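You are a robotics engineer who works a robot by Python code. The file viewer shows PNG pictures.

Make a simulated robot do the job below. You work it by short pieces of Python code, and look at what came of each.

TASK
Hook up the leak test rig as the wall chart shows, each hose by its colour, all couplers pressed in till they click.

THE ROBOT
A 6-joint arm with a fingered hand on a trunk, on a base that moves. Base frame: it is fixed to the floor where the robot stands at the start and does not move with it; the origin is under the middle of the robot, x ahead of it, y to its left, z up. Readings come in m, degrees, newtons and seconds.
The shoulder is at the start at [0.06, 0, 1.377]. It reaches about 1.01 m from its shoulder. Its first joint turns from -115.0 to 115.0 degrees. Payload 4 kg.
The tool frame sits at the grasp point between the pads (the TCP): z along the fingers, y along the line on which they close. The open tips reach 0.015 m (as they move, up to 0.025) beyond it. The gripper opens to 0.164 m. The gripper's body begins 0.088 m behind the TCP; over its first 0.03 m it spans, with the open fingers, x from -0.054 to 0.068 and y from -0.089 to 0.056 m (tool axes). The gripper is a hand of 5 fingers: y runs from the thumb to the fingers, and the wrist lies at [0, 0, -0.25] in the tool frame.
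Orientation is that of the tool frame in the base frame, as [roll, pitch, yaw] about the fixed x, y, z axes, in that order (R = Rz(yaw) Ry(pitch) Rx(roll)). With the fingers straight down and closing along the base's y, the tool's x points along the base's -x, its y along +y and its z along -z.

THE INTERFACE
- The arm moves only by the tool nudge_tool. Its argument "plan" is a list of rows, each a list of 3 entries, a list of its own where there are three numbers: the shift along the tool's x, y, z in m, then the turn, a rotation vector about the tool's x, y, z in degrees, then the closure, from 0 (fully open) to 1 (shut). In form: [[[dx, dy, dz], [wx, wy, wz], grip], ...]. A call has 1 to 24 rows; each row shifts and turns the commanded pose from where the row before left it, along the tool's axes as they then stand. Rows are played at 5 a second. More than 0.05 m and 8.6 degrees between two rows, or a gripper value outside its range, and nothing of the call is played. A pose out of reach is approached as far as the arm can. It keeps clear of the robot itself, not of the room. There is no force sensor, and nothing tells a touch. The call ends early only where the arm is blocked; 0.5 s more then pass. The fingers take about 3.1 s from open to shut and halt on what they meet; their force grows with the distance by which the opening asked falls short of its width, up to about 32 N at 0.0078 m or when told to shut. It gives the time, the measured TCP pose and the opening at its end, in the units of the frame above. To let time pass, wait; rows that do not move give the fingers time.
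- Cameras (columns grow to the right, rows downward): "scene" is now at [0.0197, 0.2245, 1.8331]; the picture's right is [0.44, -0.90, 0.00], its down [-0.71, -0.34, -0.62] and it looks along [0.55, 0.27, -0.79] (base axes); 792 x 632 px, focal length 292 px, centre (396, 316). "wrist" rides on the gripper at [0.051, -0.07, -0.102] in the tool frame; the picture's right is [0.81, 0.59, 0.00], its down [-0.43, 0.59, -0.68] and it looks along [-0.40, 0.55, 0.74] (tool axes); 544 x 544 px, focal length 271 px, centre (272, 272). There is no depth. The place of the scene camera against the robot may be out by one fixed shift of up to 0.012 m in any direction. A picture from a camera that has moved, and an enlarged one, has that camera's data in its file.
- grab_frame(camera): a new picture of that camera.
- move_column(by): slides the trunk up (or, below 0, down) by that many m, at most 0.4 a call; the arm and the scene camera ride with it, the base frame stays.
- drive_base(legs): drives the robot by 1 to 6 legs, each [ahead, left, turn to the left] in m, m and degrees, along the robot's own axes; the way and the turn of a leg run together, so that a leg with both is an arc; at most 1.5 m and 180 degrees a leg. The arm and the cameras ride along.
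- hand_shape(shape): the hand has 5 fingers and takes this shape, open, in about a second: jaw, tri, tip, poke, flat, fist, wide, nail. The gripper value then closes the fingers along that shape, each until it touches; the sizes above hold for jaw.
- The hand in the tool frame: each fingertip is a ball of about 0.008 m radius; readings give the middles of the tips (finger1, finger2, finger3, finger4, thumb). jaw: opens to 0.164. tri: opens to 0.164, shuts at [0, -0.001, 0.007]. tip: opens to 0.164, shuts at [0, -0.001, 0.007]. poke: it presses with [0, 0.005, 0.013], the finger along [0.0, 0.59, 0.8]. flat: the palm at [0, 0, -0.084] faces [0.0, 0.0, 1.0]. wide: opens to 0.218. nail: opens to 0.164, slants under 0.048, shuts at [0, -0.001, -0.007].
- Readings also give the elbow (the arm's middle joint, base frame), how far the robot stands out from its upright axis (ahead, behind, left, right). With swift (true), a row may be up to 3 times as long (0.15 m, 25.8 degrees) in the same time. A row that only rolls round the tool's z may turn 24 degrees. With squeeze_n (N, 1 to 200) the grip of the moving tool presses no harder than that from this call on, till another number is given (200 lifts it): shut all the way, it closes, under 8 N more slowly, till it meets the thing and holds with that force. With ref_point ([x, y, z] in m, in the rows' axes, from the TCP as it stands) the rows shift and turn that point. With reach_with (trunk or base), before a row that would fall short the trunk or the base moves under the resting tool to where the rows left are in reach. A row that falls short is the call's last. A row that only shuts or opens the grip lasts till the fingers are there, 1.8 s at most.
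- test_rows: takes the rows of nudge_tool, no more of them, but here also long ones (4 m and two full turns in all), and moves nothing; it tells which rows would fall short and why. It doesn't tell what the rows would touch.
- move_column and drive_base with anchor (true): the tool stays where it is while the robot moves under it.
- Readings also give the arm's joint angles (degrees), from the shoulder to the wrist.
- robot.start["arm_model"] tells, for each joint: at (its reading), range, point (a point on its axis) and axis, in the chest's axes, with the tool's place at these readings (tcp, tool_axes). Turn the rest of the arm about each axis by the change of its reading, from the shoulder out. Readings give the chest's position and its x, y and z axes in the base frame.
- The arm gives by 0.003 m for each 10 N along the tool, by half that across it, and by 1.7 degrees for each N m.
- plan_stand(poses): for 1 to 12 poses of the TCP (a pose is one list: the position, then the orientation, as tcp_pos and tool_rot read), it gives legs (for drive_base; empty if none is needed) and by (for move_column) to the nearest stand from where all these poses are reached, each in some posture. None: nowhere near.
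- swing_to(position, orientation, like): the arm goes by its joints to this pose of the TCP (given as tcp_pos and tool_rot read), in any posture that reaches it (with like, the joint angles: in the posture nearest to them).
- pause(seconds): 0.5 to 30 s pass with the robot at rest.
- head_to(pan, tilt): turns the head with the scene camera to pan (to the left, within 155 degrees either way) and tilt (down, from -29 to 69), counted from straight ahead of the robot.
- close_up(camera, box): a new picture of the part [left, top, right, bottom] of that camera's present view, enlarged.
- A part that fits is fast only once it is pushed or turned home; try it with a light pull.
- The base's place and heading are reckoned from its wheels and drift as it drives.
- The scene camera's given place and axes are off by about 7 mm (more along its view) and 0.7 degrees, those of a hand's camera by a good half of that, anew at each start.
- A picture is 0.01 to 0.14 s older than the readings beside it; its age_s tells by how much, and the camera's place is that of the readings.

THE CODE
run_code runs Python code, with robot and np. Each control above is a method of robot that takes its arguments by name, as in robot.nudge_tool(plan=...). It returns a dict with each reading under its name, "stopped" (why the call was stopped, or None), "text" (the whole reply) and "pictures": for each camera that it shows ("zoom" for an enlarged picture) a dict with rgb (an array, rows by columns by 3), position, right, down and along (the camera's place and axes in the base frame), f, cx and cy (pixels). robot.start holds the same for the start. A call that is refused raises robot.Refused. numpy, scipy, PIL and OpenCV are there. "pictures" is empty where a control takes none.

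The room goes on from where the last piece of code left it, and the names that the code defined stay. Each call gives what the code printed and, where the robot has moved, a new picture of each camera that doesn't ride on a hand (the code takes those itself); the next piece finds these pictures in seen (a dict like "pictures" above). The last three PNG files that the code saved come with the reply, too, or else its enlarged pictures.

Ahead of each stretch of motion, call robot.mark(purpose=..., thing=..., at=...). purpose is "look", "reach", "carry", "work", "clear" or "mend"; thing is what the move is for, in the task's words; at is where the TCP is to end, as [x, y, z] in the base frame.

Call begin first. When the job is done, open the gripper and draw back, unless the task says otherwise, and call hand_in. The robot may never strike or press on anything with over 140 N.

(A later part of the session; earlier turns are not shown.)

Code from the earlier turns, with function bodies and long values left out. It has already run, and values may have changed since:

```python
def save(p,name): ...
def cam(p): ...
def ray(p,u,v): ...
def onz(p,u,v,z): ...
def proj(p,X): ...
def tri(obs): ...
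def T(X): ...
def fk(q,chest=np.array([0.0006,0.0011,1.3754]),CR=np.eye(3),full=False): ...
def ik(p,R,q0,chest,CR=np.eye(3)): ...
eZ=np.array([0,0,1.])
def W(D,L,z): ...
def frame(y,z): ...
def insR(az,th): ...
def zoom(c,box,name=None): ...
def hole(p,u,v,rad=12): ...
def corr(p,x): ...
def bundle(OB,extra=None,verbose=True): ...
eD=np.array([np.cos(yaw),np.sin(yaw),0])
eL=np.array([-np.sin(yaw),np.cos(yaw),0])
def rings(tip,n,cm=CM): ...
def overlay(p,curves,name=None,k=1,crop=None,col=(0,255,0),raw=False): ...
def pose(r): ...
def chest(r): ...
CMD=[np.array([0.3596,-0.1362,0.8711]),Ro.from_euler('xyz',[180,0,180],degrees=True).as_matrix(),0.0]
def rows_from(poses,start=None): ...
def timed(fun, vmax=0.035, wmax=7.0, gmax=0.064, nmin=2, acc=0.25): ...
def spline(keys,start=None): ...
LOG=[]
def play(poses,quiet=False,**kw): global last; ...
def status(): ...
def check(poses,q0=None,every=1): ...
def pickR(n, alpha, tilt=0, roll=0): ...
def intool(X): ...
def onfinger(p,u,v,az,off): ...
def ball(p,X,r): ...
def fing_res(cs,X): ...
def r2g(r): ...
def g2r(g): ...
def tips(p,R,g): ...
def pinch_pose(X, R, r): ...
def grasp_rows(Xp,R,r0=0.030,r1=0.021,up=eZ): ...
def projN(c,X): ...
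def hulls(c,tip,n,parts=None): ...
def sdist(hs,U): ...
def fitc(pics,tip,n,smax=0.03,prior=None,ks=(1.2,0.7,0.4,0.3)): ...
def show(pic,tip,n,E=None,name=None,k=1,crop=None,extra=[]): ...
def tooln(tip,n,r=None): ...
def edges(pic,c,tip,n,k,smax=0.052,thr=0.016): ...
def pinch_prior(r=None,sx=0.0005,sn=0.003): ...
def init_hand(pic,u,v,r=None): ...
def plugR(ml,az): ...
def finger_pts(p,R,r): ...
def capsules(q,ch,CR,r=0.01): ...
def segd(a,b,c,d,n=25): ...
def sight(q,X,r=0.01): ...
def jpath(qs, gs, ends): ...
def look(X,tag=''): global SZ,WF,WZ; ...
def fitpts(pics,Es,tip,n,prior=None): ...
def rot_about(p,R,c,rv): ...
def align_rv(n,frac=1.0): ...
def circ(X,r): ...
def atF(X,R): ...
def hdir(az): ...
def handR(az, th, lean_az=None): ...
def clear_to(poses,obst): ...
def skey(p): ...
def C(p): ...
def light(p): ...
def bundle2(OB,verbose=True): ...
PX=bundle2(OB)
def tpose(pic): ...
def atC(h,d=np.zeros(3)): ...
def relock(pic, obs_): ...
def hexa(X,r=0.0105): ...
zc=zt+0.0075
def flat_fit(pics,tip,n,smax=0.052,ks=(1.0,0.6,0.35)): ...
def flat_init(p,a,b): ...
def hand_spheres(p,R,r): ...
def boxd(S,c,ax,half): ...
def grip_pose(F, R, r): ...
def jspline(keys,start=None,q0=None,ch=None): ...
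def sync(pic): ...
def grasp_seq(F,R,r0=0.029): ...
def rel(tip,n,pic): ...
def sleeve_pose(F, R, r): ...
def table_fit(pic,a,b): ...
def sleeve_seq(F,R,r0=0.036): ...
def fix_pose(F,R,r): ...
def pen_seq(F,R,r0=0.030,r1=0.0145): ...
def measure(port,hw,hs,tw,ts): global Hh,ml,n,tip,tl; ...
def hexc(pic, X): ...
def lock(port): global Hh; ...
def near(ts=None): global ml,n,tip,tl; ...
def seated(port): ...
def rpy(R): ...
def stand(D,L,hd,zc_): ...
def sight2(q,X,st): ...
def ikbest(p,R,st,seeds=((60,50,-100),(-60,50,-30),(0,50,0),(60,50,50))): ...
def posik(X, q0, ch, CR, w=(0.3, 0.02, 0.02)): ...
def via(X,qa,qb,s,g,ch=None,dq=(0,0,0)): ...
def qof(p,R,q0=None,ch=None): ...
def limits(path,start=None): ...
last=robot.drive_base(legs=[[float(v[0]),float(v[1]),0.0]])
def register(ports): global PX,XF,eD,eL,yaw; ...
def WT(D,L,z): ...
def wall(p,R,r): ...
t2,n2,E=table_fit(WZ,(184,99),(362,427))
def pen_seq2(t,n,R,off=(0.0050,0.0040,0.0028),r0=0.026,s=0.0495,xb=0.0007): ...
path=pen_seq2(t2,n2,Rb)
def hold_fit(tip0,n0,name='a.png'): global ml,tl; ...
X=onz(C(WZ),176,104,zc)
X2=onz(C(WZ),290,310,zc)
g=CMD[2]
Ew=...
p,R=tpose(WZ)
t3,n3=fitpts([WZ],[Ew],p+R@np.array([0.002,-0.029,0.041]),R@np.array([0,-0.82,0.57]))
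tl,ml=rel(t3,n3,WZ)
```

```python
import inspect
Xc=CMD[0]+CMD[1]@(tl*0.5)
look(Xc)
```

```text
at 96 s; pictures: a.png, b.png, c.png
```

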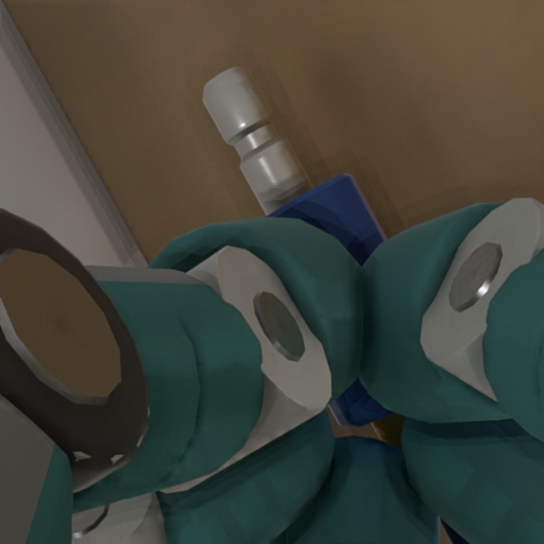

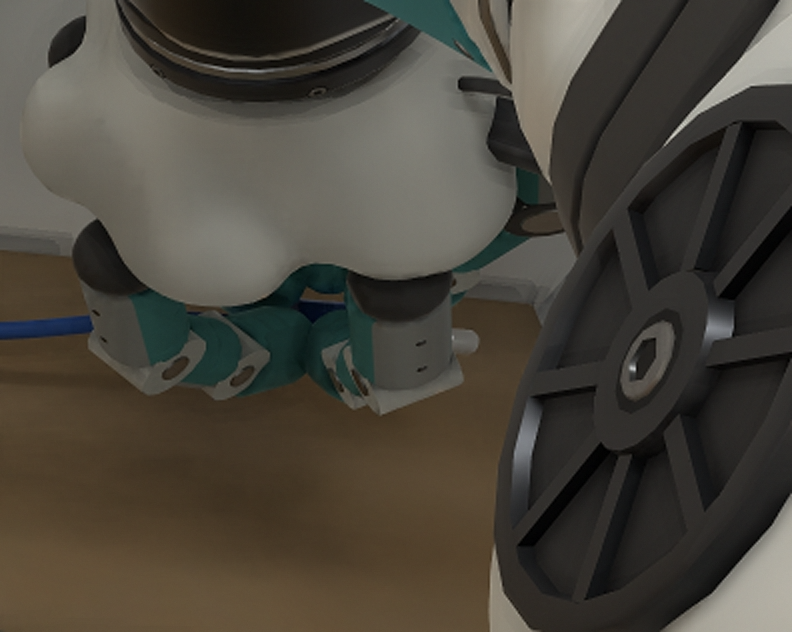

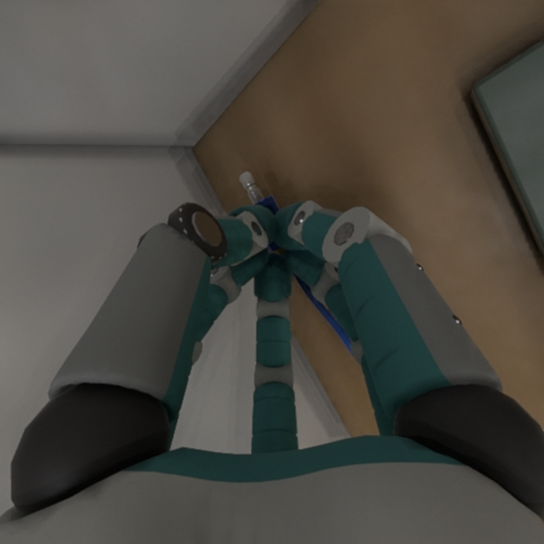

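```python
for i,r in enumerate(LOG):
    ft=np.array(r['fingertips'])*1000
    print(i,r['time_s'],T(np.array(r['tcp_pos'])),r['finger_gap'],np.round(ft[1],1),np.round(ft[2],1),np.round(ft[4],1),np.round(ft[0],1),np.round(ft[3],1))
p,R=tpose(WZ);t_=p+R@tl;n_=R@ml;print(T(t_),T(n_));print(T(R[:,0]),T(R[:,1]),T(R[:,2]))
for D in [0.975,0.965,0.96,0.955,0.95]:
    n0=-eL;R0=pickR(n0,-90,38);t0=W(D,-0.345,zc)
    seq=pen_seq2(t0,n0,R0)
    print(D,[wall(s[0],s[1],g2r(s[2])) for s in (seq[-8],seq[-1])],np.round(qof(*seq[-1][:2])),T(seq[-1][0]))
print(T(R0[:,0]),T(R0[:,1]),T(R0[:,2]))
```

```text
0 8.6 [ 0.4078 -0.0449  0.8399] 0.0551 [21.1 30.   6.5] [-20.7  29.1   6.9] [ -0.5 -34.7   7.3] [ 34.3 -11.2   7.1] [-34.6 -10.4   6. ]
1 10.9 [ 0.413  -0.0558  0.8334] 0.044 [17.6 24.2  7.6] [-17.5  24.1   7.1] [ -0.4 -30.1   5.9] [27.8 -8.2  7.3] [-28.2  -8.9   7.3]
2 14.5 [ 0.4128 -0.0544  0.8071] 0.0002 [8.9 9.4 6.8] [-8.6  8.7  6.2] [-0.1 -6.6  7.4] [ 8.7 -1.2  7.8] [-8.8 -2.3  7.8]
3 16.2 [ 0.4112 -0.0525  0.8377] 0.0009 [9.9 8.8 5.9] [-9.9  7.8  6.1] [ 0.4 -6.   5.2] [ 9.4 -1.8  7.4] [-8.3 -2.1  7.3]
4 20.2 [0.7044 0.1121 0.9085] 0.001 [9.9 8.8 5.9] [-8.1  7.4  5.4] [ 0.4 -6.   5.2] [ 9.4 -1.8  7.4] [-8.3 -2.1  7.3]
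5 21.7 [0.704  0.1168 0.8904] 0.001 [9.9 8.8 5.9] [-8.1  7.4  5.4] [ 0.4 -6.   5.2] [ 9.4 -1.8  7.4] [-8.3 -2.1  7.3]
6 23.2 [0.7069 0.1141 0.8818] 0.001 [9.9 8.8 5.9] [-8.1  7.4  5.4] [ 0.4 -6.   5.2] [ 9.6 -0.6  6.2] [-8.3 -2.1  7.3]
7 25.1 [0.7052 0.1097 0.8789] 0.002 [ 6.8 12.2  6.4] [-5.3 10.6  6.5] [ 0.4 -6.   5.2] [9.2 0.5 6.5] [-10.3  -0.9   7. ]
8 28.6 [0.7088 0.1336 0.8897] 0.0308 [12.4 17.6  5.6] [-12.8  18.1   5.3] [ -0.3 -21.5   6.3] [20.6 -7.1  5.8] [-20.3  -5.8   4.8]
9 31.8 [0.7082 0.1267 0.8826] 0.0 [4.  7.9 8.3] [-6.2  9.3  7.8] [-0.1 -8.7  6.4] [ 6.3 -1.2  9.1] [-10.7  -2.5   8.3]
10 33.7 [0.7077 0.1289 0.8838] 0.0 [4.  7.9 8.3] [-6.2  9.3  7.8] [-0.1 -8.7  6.4] [ 6.3 -1.2  9.1] [-10.7  -2.5   8.3]
11 35.9 [0.7087 0.1291 0.8853] 0.0351 [14.7 19.7  6.1] [-14.   19.9   5.6] [ -0.2 -25.1   7.3] [24.2 -8.   6.2] [-23.7  -8.    5.5]
12 41.3 [0.4145 0.4505 0.831 ] 0.0427 [17.4 22.7  6.3] [-17.1  24.1   6.3] [ -0.3 -28.5   6.9] [26.7 -8.9  5.9] [-26.7  -8.8   6.3]
13 44.6 [0.4221 0.4594 0.8033] 0.0 [ 6.6 10.9  6.5] [-7.3 10.9  5.5] [ 0.3 -6.9  7.6] [ 8.5 -0.2  9.8] [-6.  -0.8 10.2]
14 49.3 [0.7077 0.2639 0.9103] 0.0 [4.3 9.6 4.1] [-5.3 11.1  5.5] [ 0.1 -5.   6.7] [8.8 0.6 7.8] [-3.3  0.3  9.5]
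15 53.9 [0.3997 0.474  0.8365] 0.0553 [21.2 29.6  6. ] [-20.4  28.8   7.1] [ -0.5 -36.3   7.2] [ 33.9 -11.2   6.7] [-33.9 -11.3   6.9]
16 58.2 [0.4031 0.4782 0.8118] 0.0 [14.5 19.6  5.9] [-2.4  5.  10. ] [-0.4 -7.1  8.2] [ 8.   0.9 11.1] [-10.4  -2.6  10. ]
17 59.7 [0.4072 0.4717 0.834 ] 0.0 [ 9.7 11.9  2.7] [-1.8  6.4  9.4] [ 0.4 -5.2  6.6] [ 7.6  1.  10. ] [-9.5 -1.5  7.7]
18 61.6 [0.409  0.4713 0.8319] 0.0359 [14.8 20.5  7.3] [-15.9  20.4   6.4] [  0.4 -26.2   6.1] [23.7 -7.3  6.4] [-23.5  -8.    5.8]
19 64.9 [0.4149 0.466  0.8066] 0.0134 [ 8.7 11.6  6.8] [-8.9 12.   7. ] [  0.  -15.3   7.2] [14.  -5.2  6.3] [-13.4  -4.3   7.4]
20 66.4 [0.4165 0.4655 0.8032] 0.0122 [7.6 5.9 5. ] [-8.   5.6  3.7] [-0.5 -7.9  2.9] [ 8.  -2.6  3.4] [-7.  -2.1  3.3]
21 67.9 [0.4189 0.4524 0.8213] 0.0124 [8.5 5.5 4.8] [-8.   5.6  3.7] [-0.5 -7.9  2.9] [ 8.  -2.6  3.4] [-7.  -2.1  3.3]
22 72.7 [0.7069 0.2655 0.9086] 0.0125 [8.5 5.5 4.8] [-8.   5.6  3.7] [-0.5 -7.9  2.9] [ 8.  -2.6  3.4] [-7.  -2.1  3.3]
23 74.5 [0.7056 0.2652 0.8889] 0.0125 [8.5 5.5 4.8] [-8.   5.6  3.7] [-0.5 -7.9  2.9] [ 8.  -2.6  3.4] [-7.  -2.1  3.3]
24 75.5 [0.7073 0.2663 0.8918] 0.0124 [8.5 5.5 4.8] [-8.   5.6  3.7] [-0.5 -7.9  2.9] [ 8.  -2.6  3.4] [-7.  -2.1  3.3]
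25 76.6 [0.7074 0.2674 0.8855] 0.0124 [8.5 5.5 4.8] [-8.   5.6  3.7] [-0.5 -7.9  2.9] [ 8.  -2.6  3.4] [-7.  -2.1  3.3]
26 78.3 [0.7071 0.2664 0.8753] 0.0124 [8.5 5.5 4.8] [-8.   5.6  3.7] [-0.5 -7.9  2.9] [ 8.  -2.6  3.4] [-7.  -2.1  3.3]
27 79.2 [0.7071 0.2652 0.872 ] 0.0124 [8.5 5.5 4.8] [-7.8  5.7  3.5] [-0.5 -7.9  2.9] [ 8.  -2.6  3.4] [-7.  -2.1  3.3]
28 80.7 [0.7071 0.2665 0.8736] 0.0125 [9.7 5.  4.9] [-7.9  5.3  4.2] [ 0.  -8.8  4.3] [ 8.  -3.2  3.2] [-7.  -2.1  3.3]
29 81.8 [0.7053 0.263  0.8806] 0.0267 [13.1 17.6  6.3] [-11.9  17.3   5.6] [  0.1 -21.2   6.3] [20.7 -6.1  5.9] [-19.5  -6.1   6.3]
30 85.8 [ 0.699  -0.2744  0.9488] 0.0367 [15.3 20.7  6.2] [-14.8  21.2   5.8] [ -0.3 -26.4   5.9] [24.5 -7.5  6. ] [-23.1  -7.8   6.7]
31 89.8 [ 0.9707 -0.309   0.8289] 0.0367 [15.3 20.7  6.2] [-14.8  21.2   5.8] [ -0.3 -26.4   5.9] [24.5 -7.5  6. ] [-23.1  -7.8   6.7]
32 93.9 [ 0.9819 -0.3038  0.8025] 0.0103 [8.1 7.8 5.8] [-9.1  8.3  6.3] [-0.1 -8.9  3.9] [ 8.8 -1.8  4.2] [-6.2 -2.3  4.3]
33 95.6 [ 0.9707 -0.3013  0.8328] 0.0059 [ 8.1 10.1  6. ] [-7.8 10.2  6.7] [  0.  -13.1   7.7] [11.3 -4.   6.7] [-10.3  -3.9   6.7]
[ 0.9688 -0.346   0.8168] [-0.0379 -0.997   0.0668]
[-0.9667 -0.0193 -0.2553] [ 0.1195  0.8477 -0.5168] [ 0.2264 -0.5301 -0.8172]
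0.975 [(np.float64(-7.6), np.float64(4.5)), (np.float64(-2.1), np.float64(1.0))] [ -7.  68.   0.  46. -42.  66. -82.] [ 0.9765 -0.2979  0.8029]
0.965 [(np.float64(2.4), np.float64(4.5)), (np.float64(7.9), np.float64(1.0))] [ -7.  65.   0.  51. -43.  64. -81.] [ 0.9665 -0.2979  0.8029]
0.96 [(np.float64(7.4), np.float64(4.5)), (np.float64(12.9), np.float64(1.0))] [ -7.  64.   0.  53. -43.  63. -80.] [ 0.9615 -0.2979  0.8029]
0.955 [(np.float64(12.4), np.float64(4.5)), (np.float64(17.9), np.float64(1.0))] [ -6.  63.   0.  55. -43.  62. -79.] [ 0.9565 -0.2979  0.8029]
0.95 [(np.float64(17.4), np.float64(4.5)), (np.float64(22.9), np.float64(1.0))] [ -6.  62.   0.  57. -44.  61. -78.] [ 0.9515 -0.2979  0.8029]
[-1. -0.  0.] [-0.      0.788  -0.6157] [-0.     -0.6157 -0.788 ]
at 96 s; pictures: none, as the robot has not moved
```

```python
sync(WZ)
n0=np.array(-eL);R0=pickR(n0,-90,38);t0=W(0.960,-0.345,zc)
Fq=lambda o:t0-n0*0.0500+eZ*o
k1=(fix_pose(Fq(0.0075),R0,0.0128),R0,CMD[2])
path=timed(spline([k1]),vmax=0.010,wmax=5)
path+=[(fix_pose(Fq(0.0055),R0,0.0145),R0,r2g(0.0150)),(fix_pose(Fq(0.0045),R0,0.017),R0,r2g(0.0185))]
limits(path);print([wall(p,R,g2r(g)) for p,R,g in path])
robot.mark(purpose='mend',thing='blue hose coupler: set down to deepen a shallow grip',at=[float(x) for x in path[-1][0]])
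play(path)
look(t0-n0*0.02)
```

```text
sync shift mm [-1.7  0.7 -0.7] cam-vs-reading [-2.6  1.  -1.5] [-0.12  0.06  0.04]
rows 8 0.007 4.33
[(np.float64(16.6), np.float64(26.4)), (np.float64(15.8), np.float64(22.7)), (np.float64(14.8), np.float64(16.9)), (np.float64(14.1), np.float64(11.1)), (np.float64(13.7), np.float64(7.6)), (np.float64(13.6), np.float64(6.4)), (np.float64(11.7), np.float64(3.8)), (np.float64(9.9), np.float64(2.5))]
t 98.1 tcp [ 0.9623 -0.3014  0.8087] err mm [ 1.5 -0.1  1.1] deg [ 0.1  -0.01 -0.02] gap 0.0219 q [-6.3, 63.2, 0.0, 53.6, -42.9, 62.9, -80.1] chest [0.1952, 0.057, 1.0313]
 tips r [17.8 18.  17.  17.7 18.1] z [6.7 4.7 4.5 7.4 7. ] az [ -17.   60.  121. -163.  -89.]
at 99 s; pictures: scene, a.png, b.png, c.png
```

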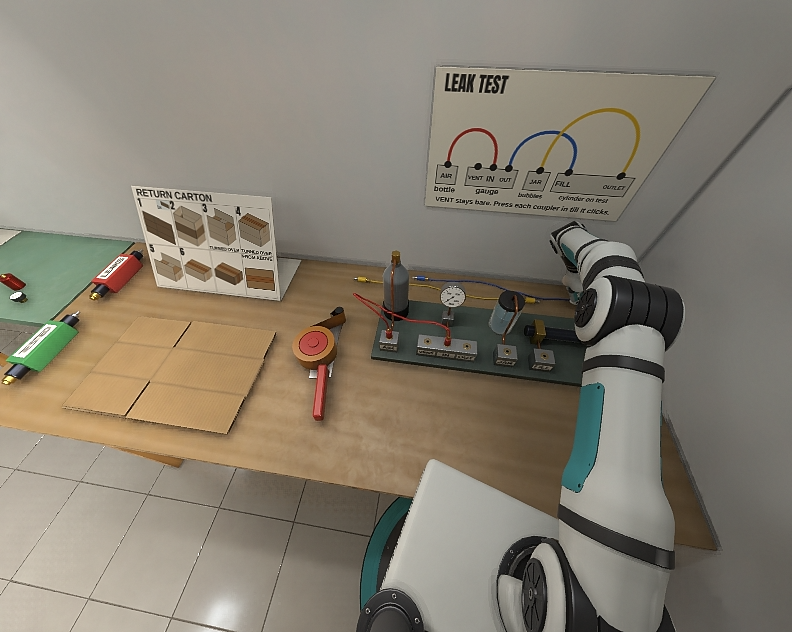

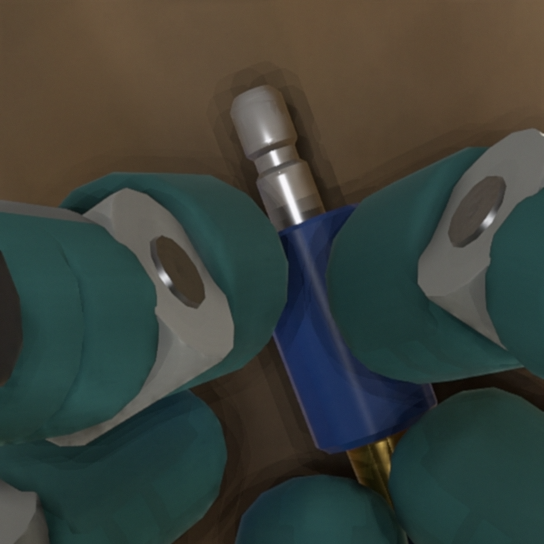

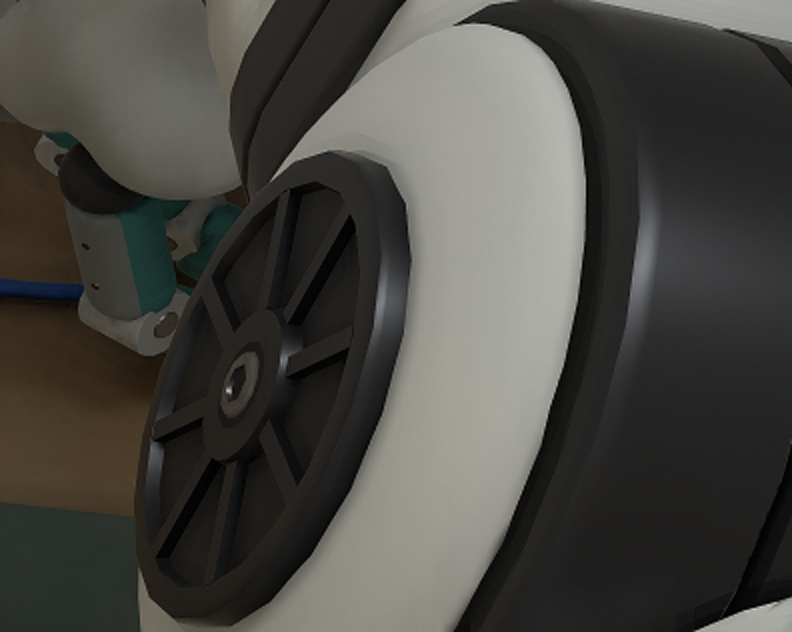

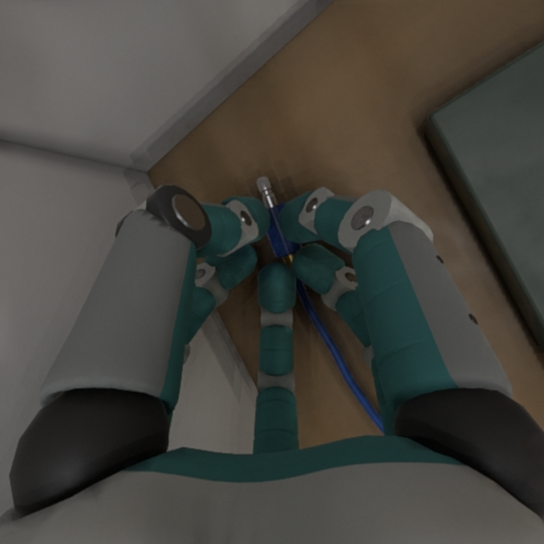

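```python
sync(WZ)
print(last['fingertips'])
t,n,E=table_fit(WZ,(258,92),(392,530))
show(WZ,t,n,E[0],'a.png',2)
rel(t,n,WZ)
p,R=tpose(WZ);print(T(p),[T(p+R@np.array(f)) for f in last['fingertips']])
print(wall(p,R,0.018))
```

```text
sync shift mm [-0.9 -0.1  2.1] cam-vs-reading [-2.4  0.1  1. ] [-0.01 -0.01  0.04]
[[0.017, -0.0052, 0.0067], [0.009, 0.0156, 0.0047], [-0.0088, 0.0146, 0.0045], [-0.0169, -0.0053, 0.0074], [0.0004, -0.0181, 0.007]]
len 0.0549
coupler [ 0.9516 -0.3435  0.7917] [-1.244e-01 -9.922e-01  1.000e-04] 137
tip in tool [  8.3 -22.2  40.1] theta 52.0 side 7.2
  finger 1 behind tip 32.6 lateral 12.9 toward palm 15.9 dist 20.4
  finger 2 behind tip 51.1 lateral 7.1 toward palm 4.7 dist 8.5
  finger 3 behind tip 52.7 lateral -10.6 toward palm 5.4 dist 11.9
  finger 4 behind tip 36.4 lateral -20.8 toward palm 15.4 dist 25.9
  finger 5 behind tip 24.4 lateral -4.9 toward palm 23.6 dist 24.1
[ 0.9599 -0.3013  0.8097] [array([ 0.9429, -0.3095,  0.8076]), array([ 0.9509, -0.2919,  0.7964]), array([ 0.9687, -0.2926,  0.7971]), array([ 0.9768, -0.31  ,  0.8071]), array([ 0.9595, -0.3199,  0.8153])]
(np.float64(11.0), np.float64(4.9))
at 99 s; pictures: a.png
```

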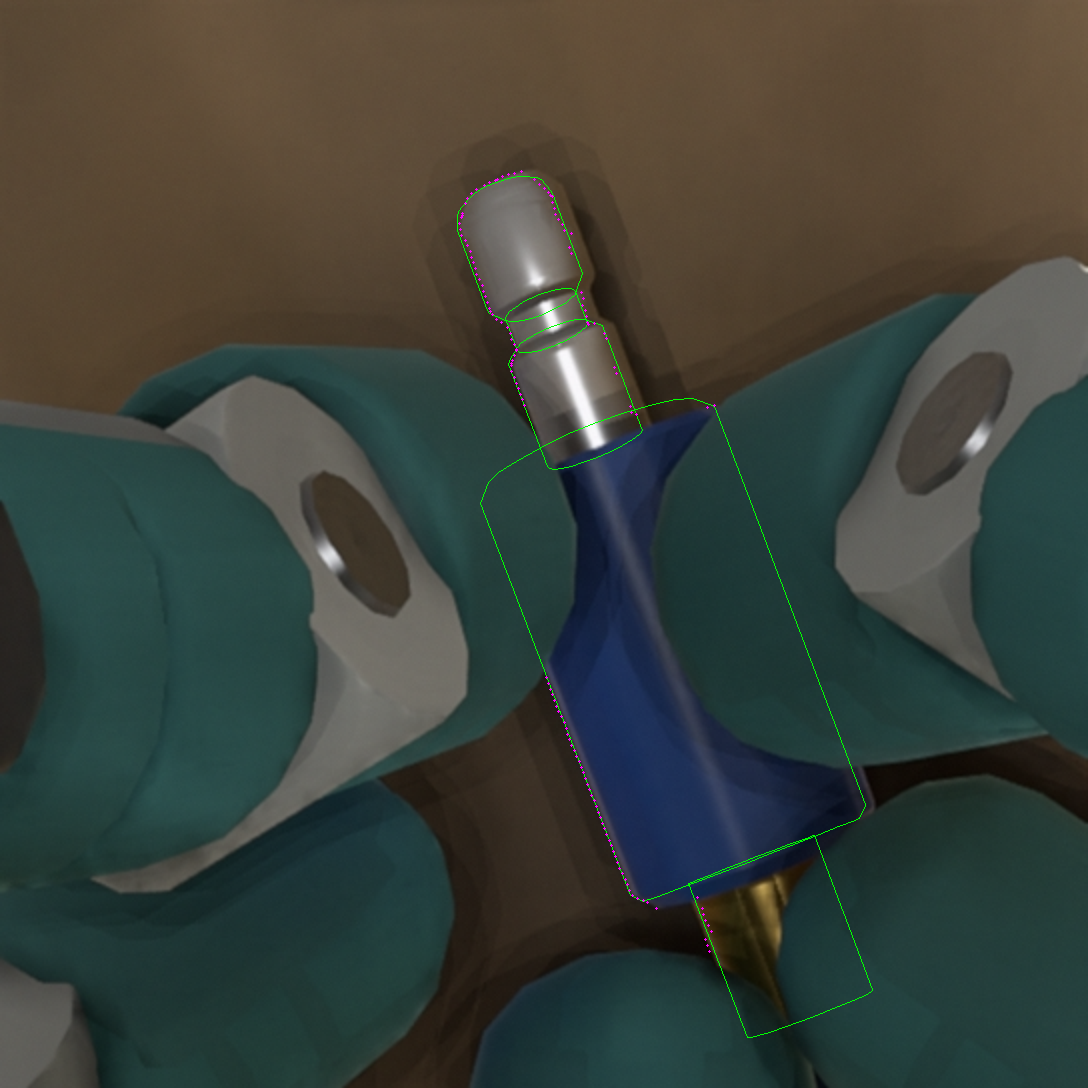

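```python
tB,nB=t.copy(),n.copy()
for f in (1,0.6,0):
    nn=nB*f+(-eL)*(1-f);nn/=np.linalg.norm(nn);Rg=pickR(nn,-90,38)
    seq=pen_seq2(tB,nB,Rg,off=(0.0036,0.0030,0.0024),r0=0.023,s=0.0490,xb=0.0)
    print(f,[tuple(map(float,wall(p,R,g2r(g)))) for p,R,g in seq],np.round(qof(*seq[-1][:2])))
    print([T(p).tolist() for p,R,g in seq])
for i in (19,20,21,32):
    p,R=pose(LOG[i]);print(i,T(R[:,2]),[T(p+R@np.array(f))[2] for f in LOG[i]['fingertips']])
```

```text
1 [(10.7, 4.7), (10.5, 4.8), (6.0, 4.9), (4.0, 5.0), (3.9, 5.6), (3.7, 5.4), (3.5, 5.0), (3.2, 4.3), (3.0, 3.6), (3.0, 3.0), (3.0, 3.0)] [ -7.  68.   0.  45. -41.  70. -77.]
[[0.9595, -0.3018, 0.81], [0.9585, -0.3033, 0.811], [0.9575, -0.3048, 0.8119], [0.9572, -0.3053, 0.8123], [0.9573, -0.3045, 0.8117], [0.9575, -0.303, 0.8104], [0.9577, -0.3013, 0.8087], [0.9579, -0.2995, 0.807], [0.9581, -0.298, 0.8054], [0.9582, -0.2974, 0.8048], [0.9582, -0.2974, 0.8048]]
0.6 [(10.7, 4.7), (10.5, 4.8), (10.3, 4.9), (10.3, 5.0), (11.2, 5.6), (11.0, 5.4), (10.9, 5.0), (10.7, 4.3), (10.6, 3.6), (10.6, 3.0), (10.6, 3.0)] [ -7.  66.   0.  49. -42.  67. -78.]
[[0.9596, -0.3018, 0.81], [0.9587, -0.3033, 0.811], [0.9578, -0.3048, 0.8119], [0.9576, -0.3053, 0.8123], [0.9576, -0.3045, 0.8117], [0.9577, -0.303, 0.8104], [0.9579, -0.3013, 0.8087], [0.958, -0.2995, 0.807], [0.9582, -0.2979, 0.8054], [0.9582, -0.2973, 0.8048], [0.9582, -0.2973, 0.8048]]
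0 [(10.7, 4.7), (10.5, 4.8), (10.3, 4.9), (10.2, 5.0), (11.4, 5.6), (12.6, 5.4), (13.8, 5.0), (15.0, 4.3), (16.1, 3.6), (16.1, 3.0), (16.1, 3.0)] [ -7.  63.   0.  54. -43.  63. -79.]
[[0.9597, -0.3018, 0.81], [0.959, -0.3033, 0.811], [0.9583, -0.3047, 0.8119], [0.9581, -0.3052, 0.8123], [0.9581, -0.3045, 0.8117], [0.9581, -0.303, 0.8104], [0.9582, -0.3012, 0.8087], [0.9582, -0.2994, 0.807], [0.9582, -0.2979, 0.8054], [0.9582, -0.2973, 0.8048], [0.9582, -0.2973, 0.8048]]
19 [-0.4332  0.4394 -0.7869] [np.float64(0.8049), np.float64(0.7941), np.float64(0.7937), np.float64(0.8034), np.float64(0.8104)]
20 [-0.4332  0.4394 -0.7869] [np.float64(0.8021), np.float64(0.7956), np.float64(0.7968), np.float64(0.8019), np.float64(0.8058)]
21 [-0.4334  0.4411 -0.7859] [np.float64(0.8202), np.float64(0.8141), np.float64(0.8149), np.float64(0.82), np.float64(0.8239)]
32 [ 0.2301 -0.5296 -0.8165] [np.float64(0.7977), np.float64(0.7916), np.float64(0.7954), np.float64(0.8018), np.float64(0.8039)]
at 99 s; pictures: none, as the robot has not moved
```

```python
nn=nB*0.6+(-eL)*0.4;nn/=np.linalg.norm(nn);Rg=pickR(nn,-90,38)
seq=pen_seq2(tB,nB,Rg,off=(0.0042,0.0032,0.0028),r0=0.0225,s=0.0490,xb=0.0)
k=[i for i,s in enumerate(seq) if abs(g2r(s[2])-0.0225)<1e-6][-1]
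robot.mark(purpose='mend',thing='blue hose coupler: grip anew, deeper',at=[float(x) for x in seq[-1][0]])
play(seq[:k+1])
look(tB-nB*0.024)
sync(WZ)
t,n,E=table_fit(WZ,tuple(proj(C(WZ),tB)),tuple(proj(C(WZ),tB-nB*0.052)))
show(WZ,t,n,E[0],'b.png',2)
rel(t,n,WZ);print(last['fingertips'])
```

```text
t 99.8 tcp [ 0.9583 -0.3045  0.814 ] err mm [0.7 0.4 1.4] deg [-0.    0.13  0.01] gap 0.0288 q [-6.1, 65.5, 0.0, 48.6, -41.6, 67.5, -79.0] chest [0.1953, 0.057, 1.0313]
 tips r [23.  21.9 22.2 22.7 23.6] z [6.1 7.1 5.7 6.8 7.2] az [ -18.   53.  127. -162.  -91.]
sync shift mm [ 1.7 -0.3 -0.1] cam-vs-reading [ 1.  -0.7 -1.4] [-0.1   0.09 -0.15]
len 0.0529
coupler [ 0.9533 -0.3442  0.7888] [-1.255e-01 -9.921e-01  6.000e-04] 94
tip in tool [  2.9 -16.3  43. ] theta 52.0 side 2.8
  finger 1 behind tip 29.0 lateral 20.5 toward palm 23.4 dist 31.1
  finger 2 behind tip 48.2 lateral 12.6 toward palm 7.5 dist 14.6
  finger 3 behind tip 50.5 lateral -13.7 toward palm 8.4 dist 16.1
  finger 4 behind tip 30.8 lateral -23.0 toward palm 22.7 dist 32.3
  finger 5 behind tip 16.4 lateral -2.5 toward palm 32.7 dist 32.8
[[0.0219, -0.0071, 0.0061], [0.0131, 0.0175, 0.0071], [-0.0133, 0.0178, 0.0057], [-0.0216, -0.0069, 0.0068], [-0.0004, -0.0236, 0.0072]]
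at 100 s; pictures: scene, a.png, c.png, b.png
```

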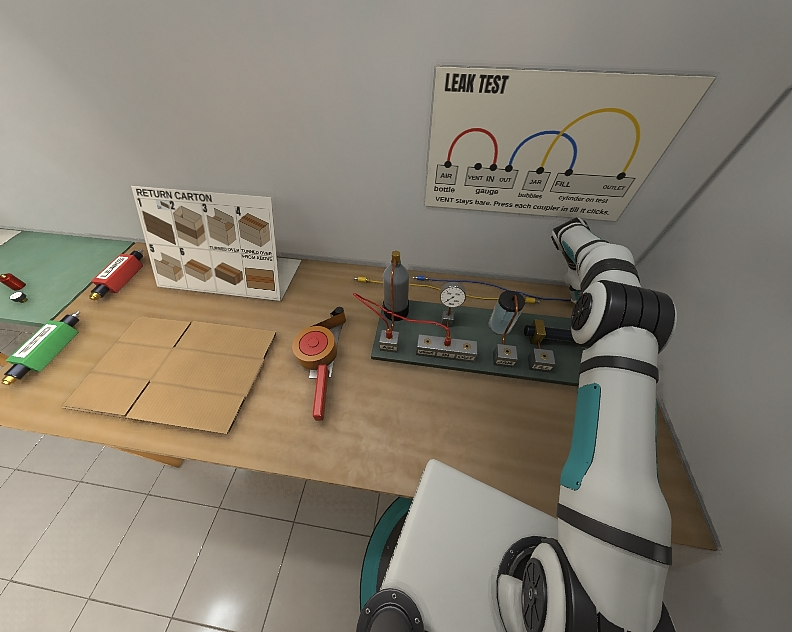

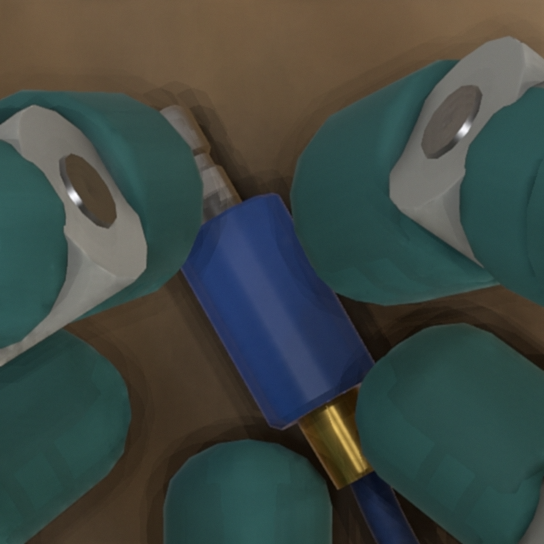

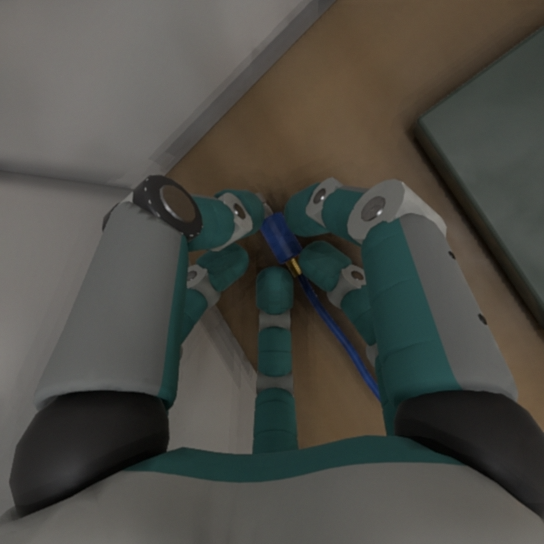

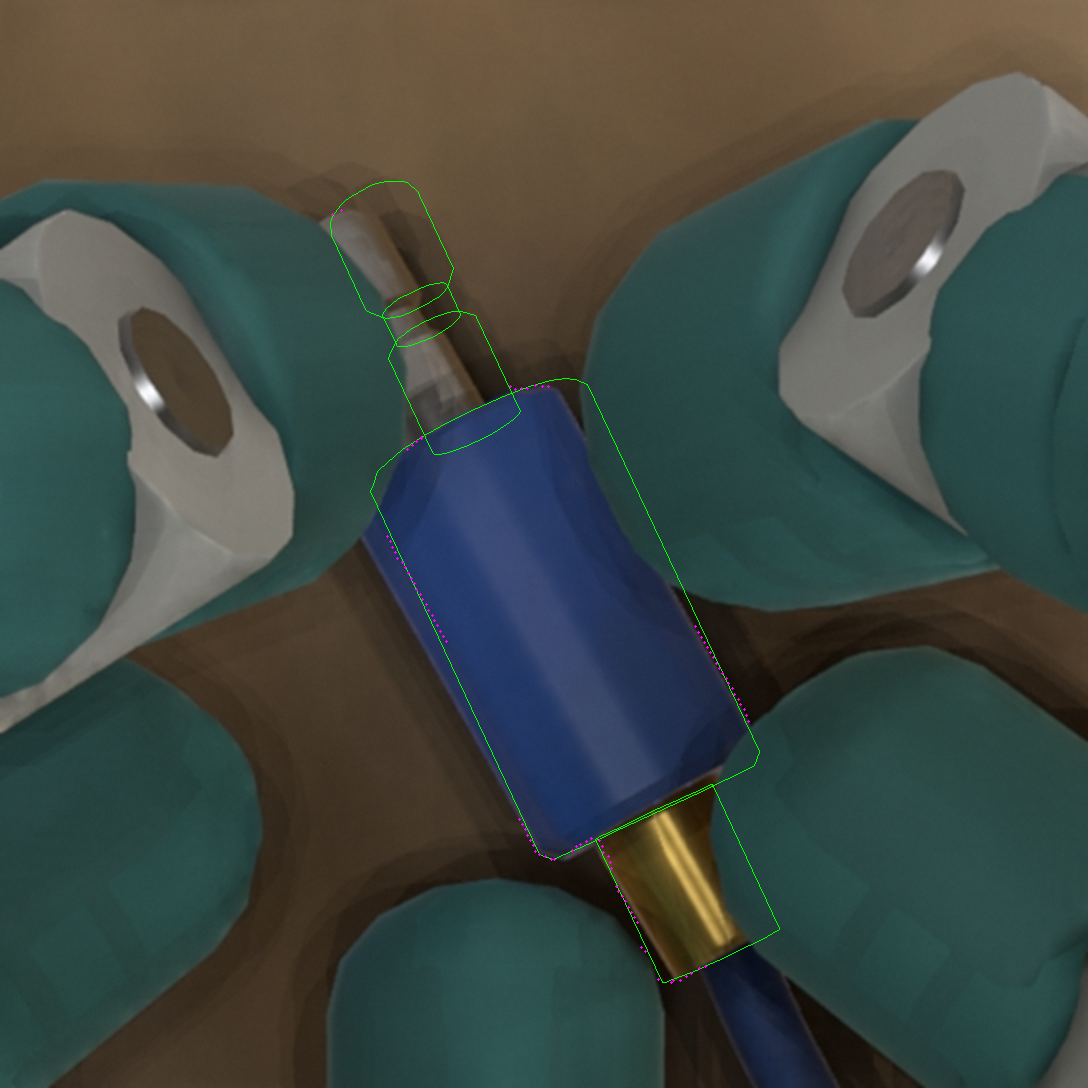

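```python
t,n,E=table_fit(WZ,(166,114),(361,478))
show(WZ,t,n,E[0],'b.png',2)
rel(t,n,WZ);print(CMD[0]@eZ)
```

```text
len 0.0513
coupler [ 0.957  -0.3446  0.7893] [-0.0252 -0.9997 -0.0012] 189
tip in tool [ -0.9 -16.7  42.6] theta 51.9 side -3.0
  finger 1 behind tip 31.2 lateral 21.2 toward palm 22.8 dist 31.1
  finger 2 behind tip 49.5 lateral 11.4 toward palm 6.8 dist 13.3
  finger 3 behind tip 49.2 lateral -15.0 toward palm 7.7 dist 16.9
  finger 4 behind tip 28.7 lateral -22.2 toward palm 22.1 dist 31.4
  finger 5 behind tip 16.4 lateral -0.4 toward palm 32.1 dist 32.1
0.8125652193001797
at 100 s; pictures: b.png
```

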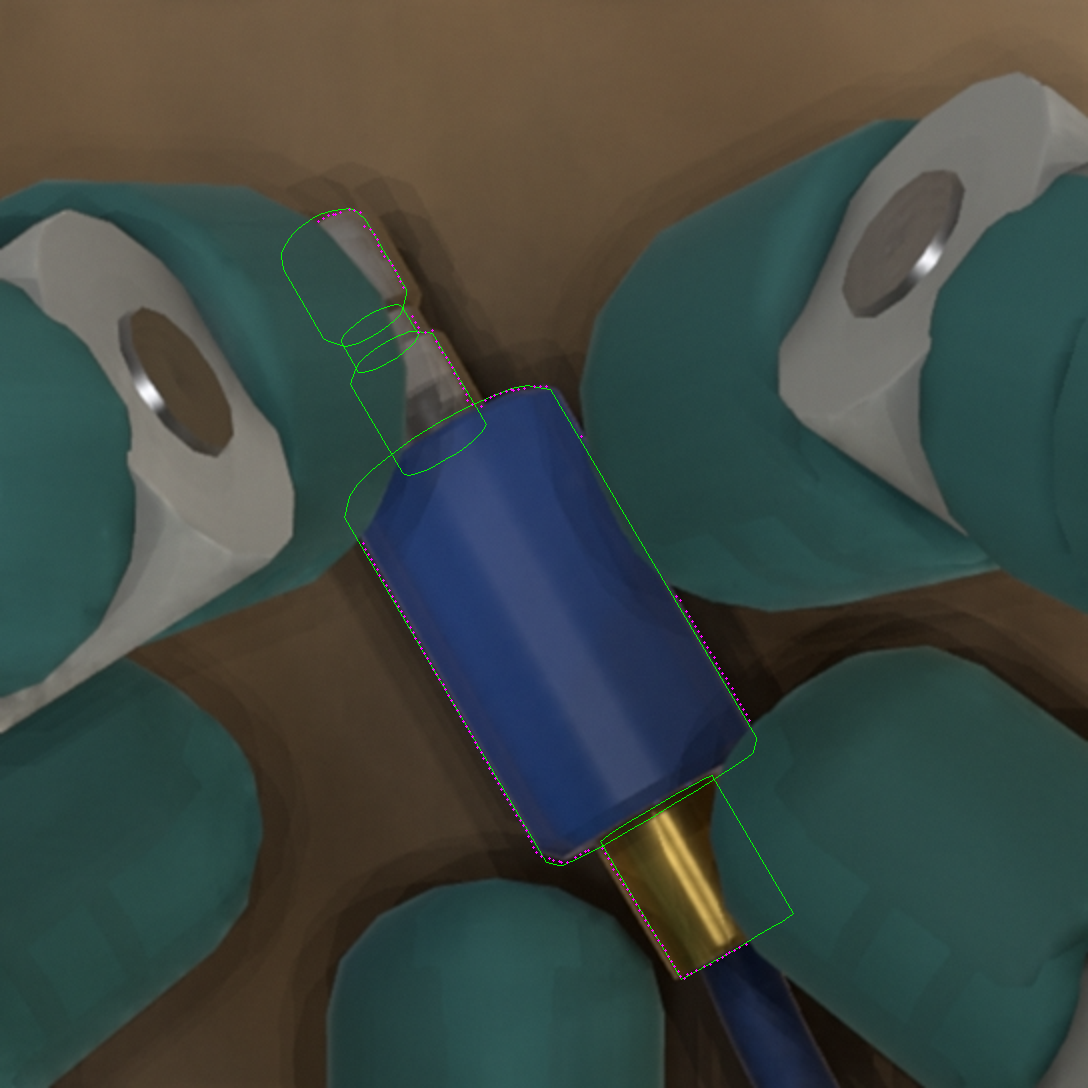

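```python
tB,nB=t.copy(),n.copy()
nB[2]=0;Rg=pickR(nB,-90,38)
seq=pen_seq2(tB,nB,Rg,off=(0.0036,0.0030,0.0026),r0=0.0225,s=0.0492,xb=0.0002)
print([tuple(map(float,wall(p,R,g2r(g)))) for p,R,g in seq]);print([T(p).tolist() for p,R,g in seq]);limits(seq)
robot.mark(purpose='mend',thing='blue hose coupler: grip anew, deeper',at=[float(x) for x in seq[-1][0]])
play(seq)
look(tB-nB*0.024)
print(last['fingertips'])
t3,n3=hold_fit(tB,nB,'b.png')
```

```text
[(8.9, 4.9), (9.2, 3.2), (9.4, 2.6), (10.5, 3.2), (11.6, 3.0), (12.7, 2.5), (13.9, 1.9), (15.0, 1.4), (15.0, 0.8), (15.0, 0.8)]
[[0.9592, -0.3053, 0.8119], [0.9591, -0.3054, 0.8103], [0.959, -0.3054, 0.8096], [0.9591, -0.3047, 0.8091], [0.9591, -0.3033, 0.8078], [0.9591, -0.3016, 0.8062], [0.9592, -0.2998, 0.8046], [0.9592, -0.2984, 0.8032], [0.9592, -0.2978, 0.8027], [0.9592, -0.2978, 0.8027]]
rows 10 0.002 1.66
t 102.7 tcp [ 0.9601 -0.2969  0.8036] err mm [0.8 0.8 0.9] deg [-0.3   0.    0.17] gap 0.0161 q [-6.6, 64.0, 0.0, 52.8, -42.3, 63.9, -78.8] chest [0.1947, 0.0571, 1.0314]
 tips r [ 5.3 13.4 11.   8.2 12.1] z [1.6 4.5 4.5 3.4 3.8] az [ -20.   41.  131. -161.  -89.]
[[0.005, -0.0018, 0.0016], [0.0101, 0.0088, 0.0045], [-0.0072, 0.0083, 0.0045], [-0.0077, -0.0027, 0.0034], [0.0002, -0.0121, 0.0038]]
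[ 0.9544 -0.3427  0.7951] [-0.0773 -0.9946  0.0694] 62
tip in tool [  3.  -33.4  36.4] theta 56.3 side 3.0
  finger 1 behind tip 45.5 lateral 4.4 toward palm 11.4 dist 12.2
  finger 2 behind tip 52.4 lateral 9.8 toward palm 3.1 dist 10.3
  finger 3 behind tip 52.9 lateral -7.5 toward palm 3.4 dist 8.2
  finger 4 behind tip 44.4 lateral -8.4 toward palm 10.4 dist 13.4
  finger 5 behind tip 36.0 lateral -0.9 toward palm 15.3 dist 15.3
at 103 s; pictures: scene, a.png, c.png, b.png
```

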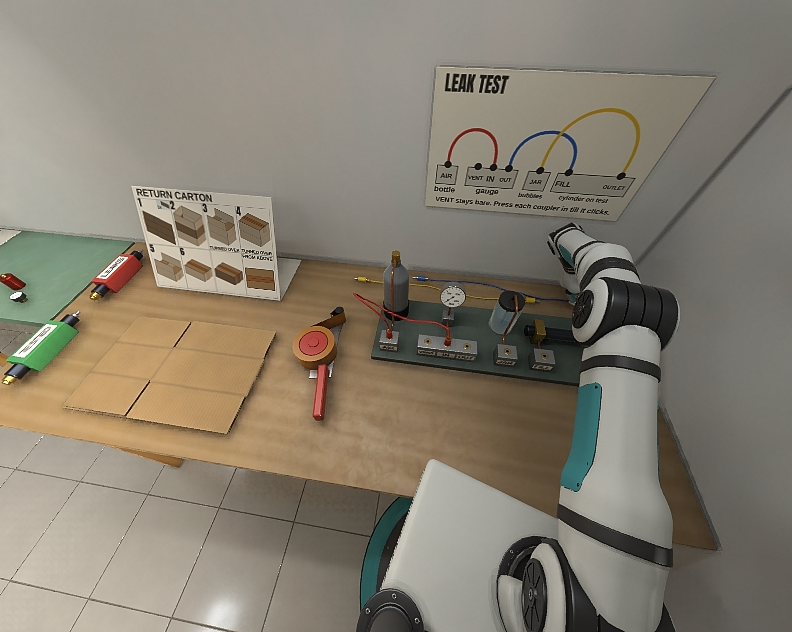

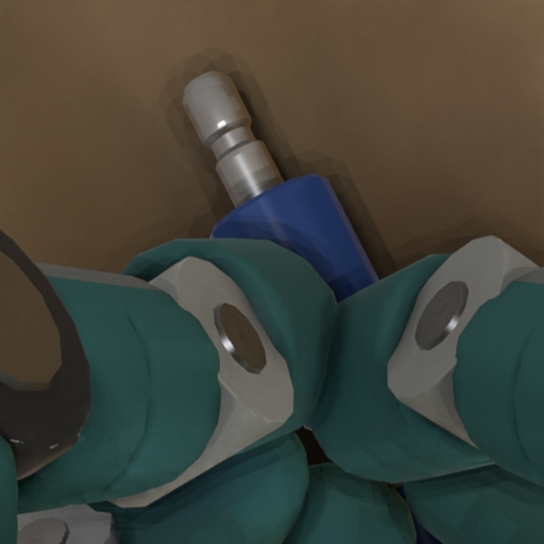

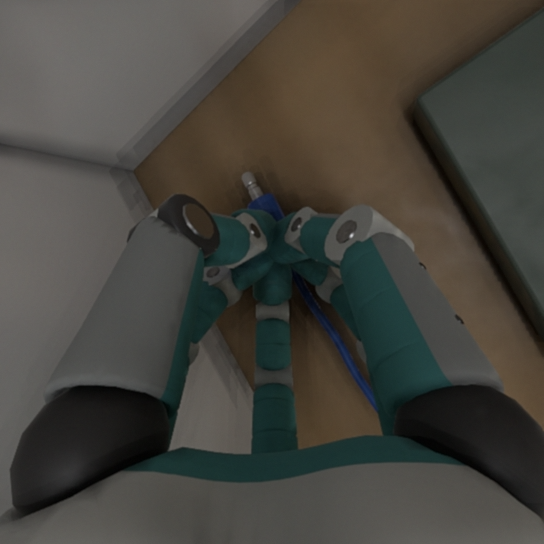

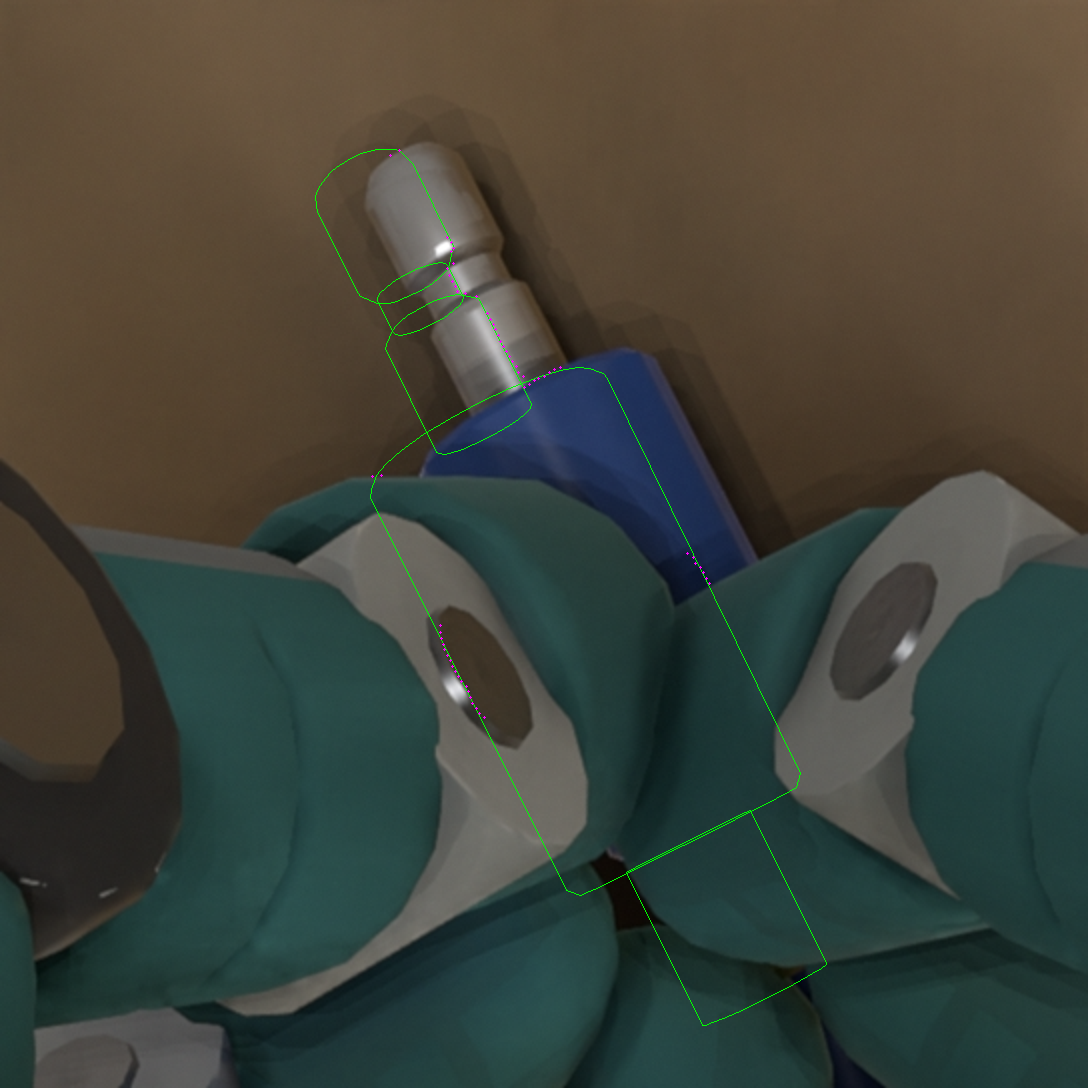

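```python
def hold2(px,z0=None,n0=None,name='b.png'):
    # start the fit from the picked middle of the nipple's end
    p,R=tpose(WZ);c=C(WZ);t0=p+R@tl if z0 is None else None
    if z0 is None:
        d=np.linalg.norm(t0-c['position']);v=onz(c,*px,0.0)-c['position'];v*=np.sign(v@c['along']);t0=c['position']+v/np.linalg.norm(v)*d
    else: t0=onz(c,*px,z0)
    return hold_fit(t0,R@ml if n0 is None else n0,name)
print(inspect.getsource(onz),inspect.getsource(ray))
t3,n3=hold2((205,82),zc+0.002,nB+np.array([0,0,0.03])-eD*0.05)
```

```text
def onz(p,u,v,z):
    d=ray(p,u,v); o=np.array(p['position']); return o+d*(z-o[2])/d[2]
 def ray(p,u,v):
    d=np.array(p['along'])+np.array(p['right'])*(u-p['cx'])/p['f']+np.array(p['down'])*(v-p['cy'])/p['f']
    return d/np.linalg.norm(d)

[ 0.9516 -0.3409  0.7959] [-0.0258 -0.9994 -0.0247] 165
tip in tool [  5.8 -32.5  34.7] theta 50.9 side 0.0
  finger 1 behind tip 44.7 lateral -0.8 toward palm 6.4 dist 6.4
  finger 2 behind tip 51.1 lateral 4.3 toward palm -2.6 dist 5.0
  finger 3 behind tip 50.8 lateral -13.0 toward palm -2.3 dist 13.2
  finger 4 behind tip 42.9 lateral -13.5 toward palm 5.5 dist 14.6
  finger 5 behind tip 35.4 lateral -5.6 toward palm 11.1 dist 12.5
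at 103 s; pictures: b.png
```

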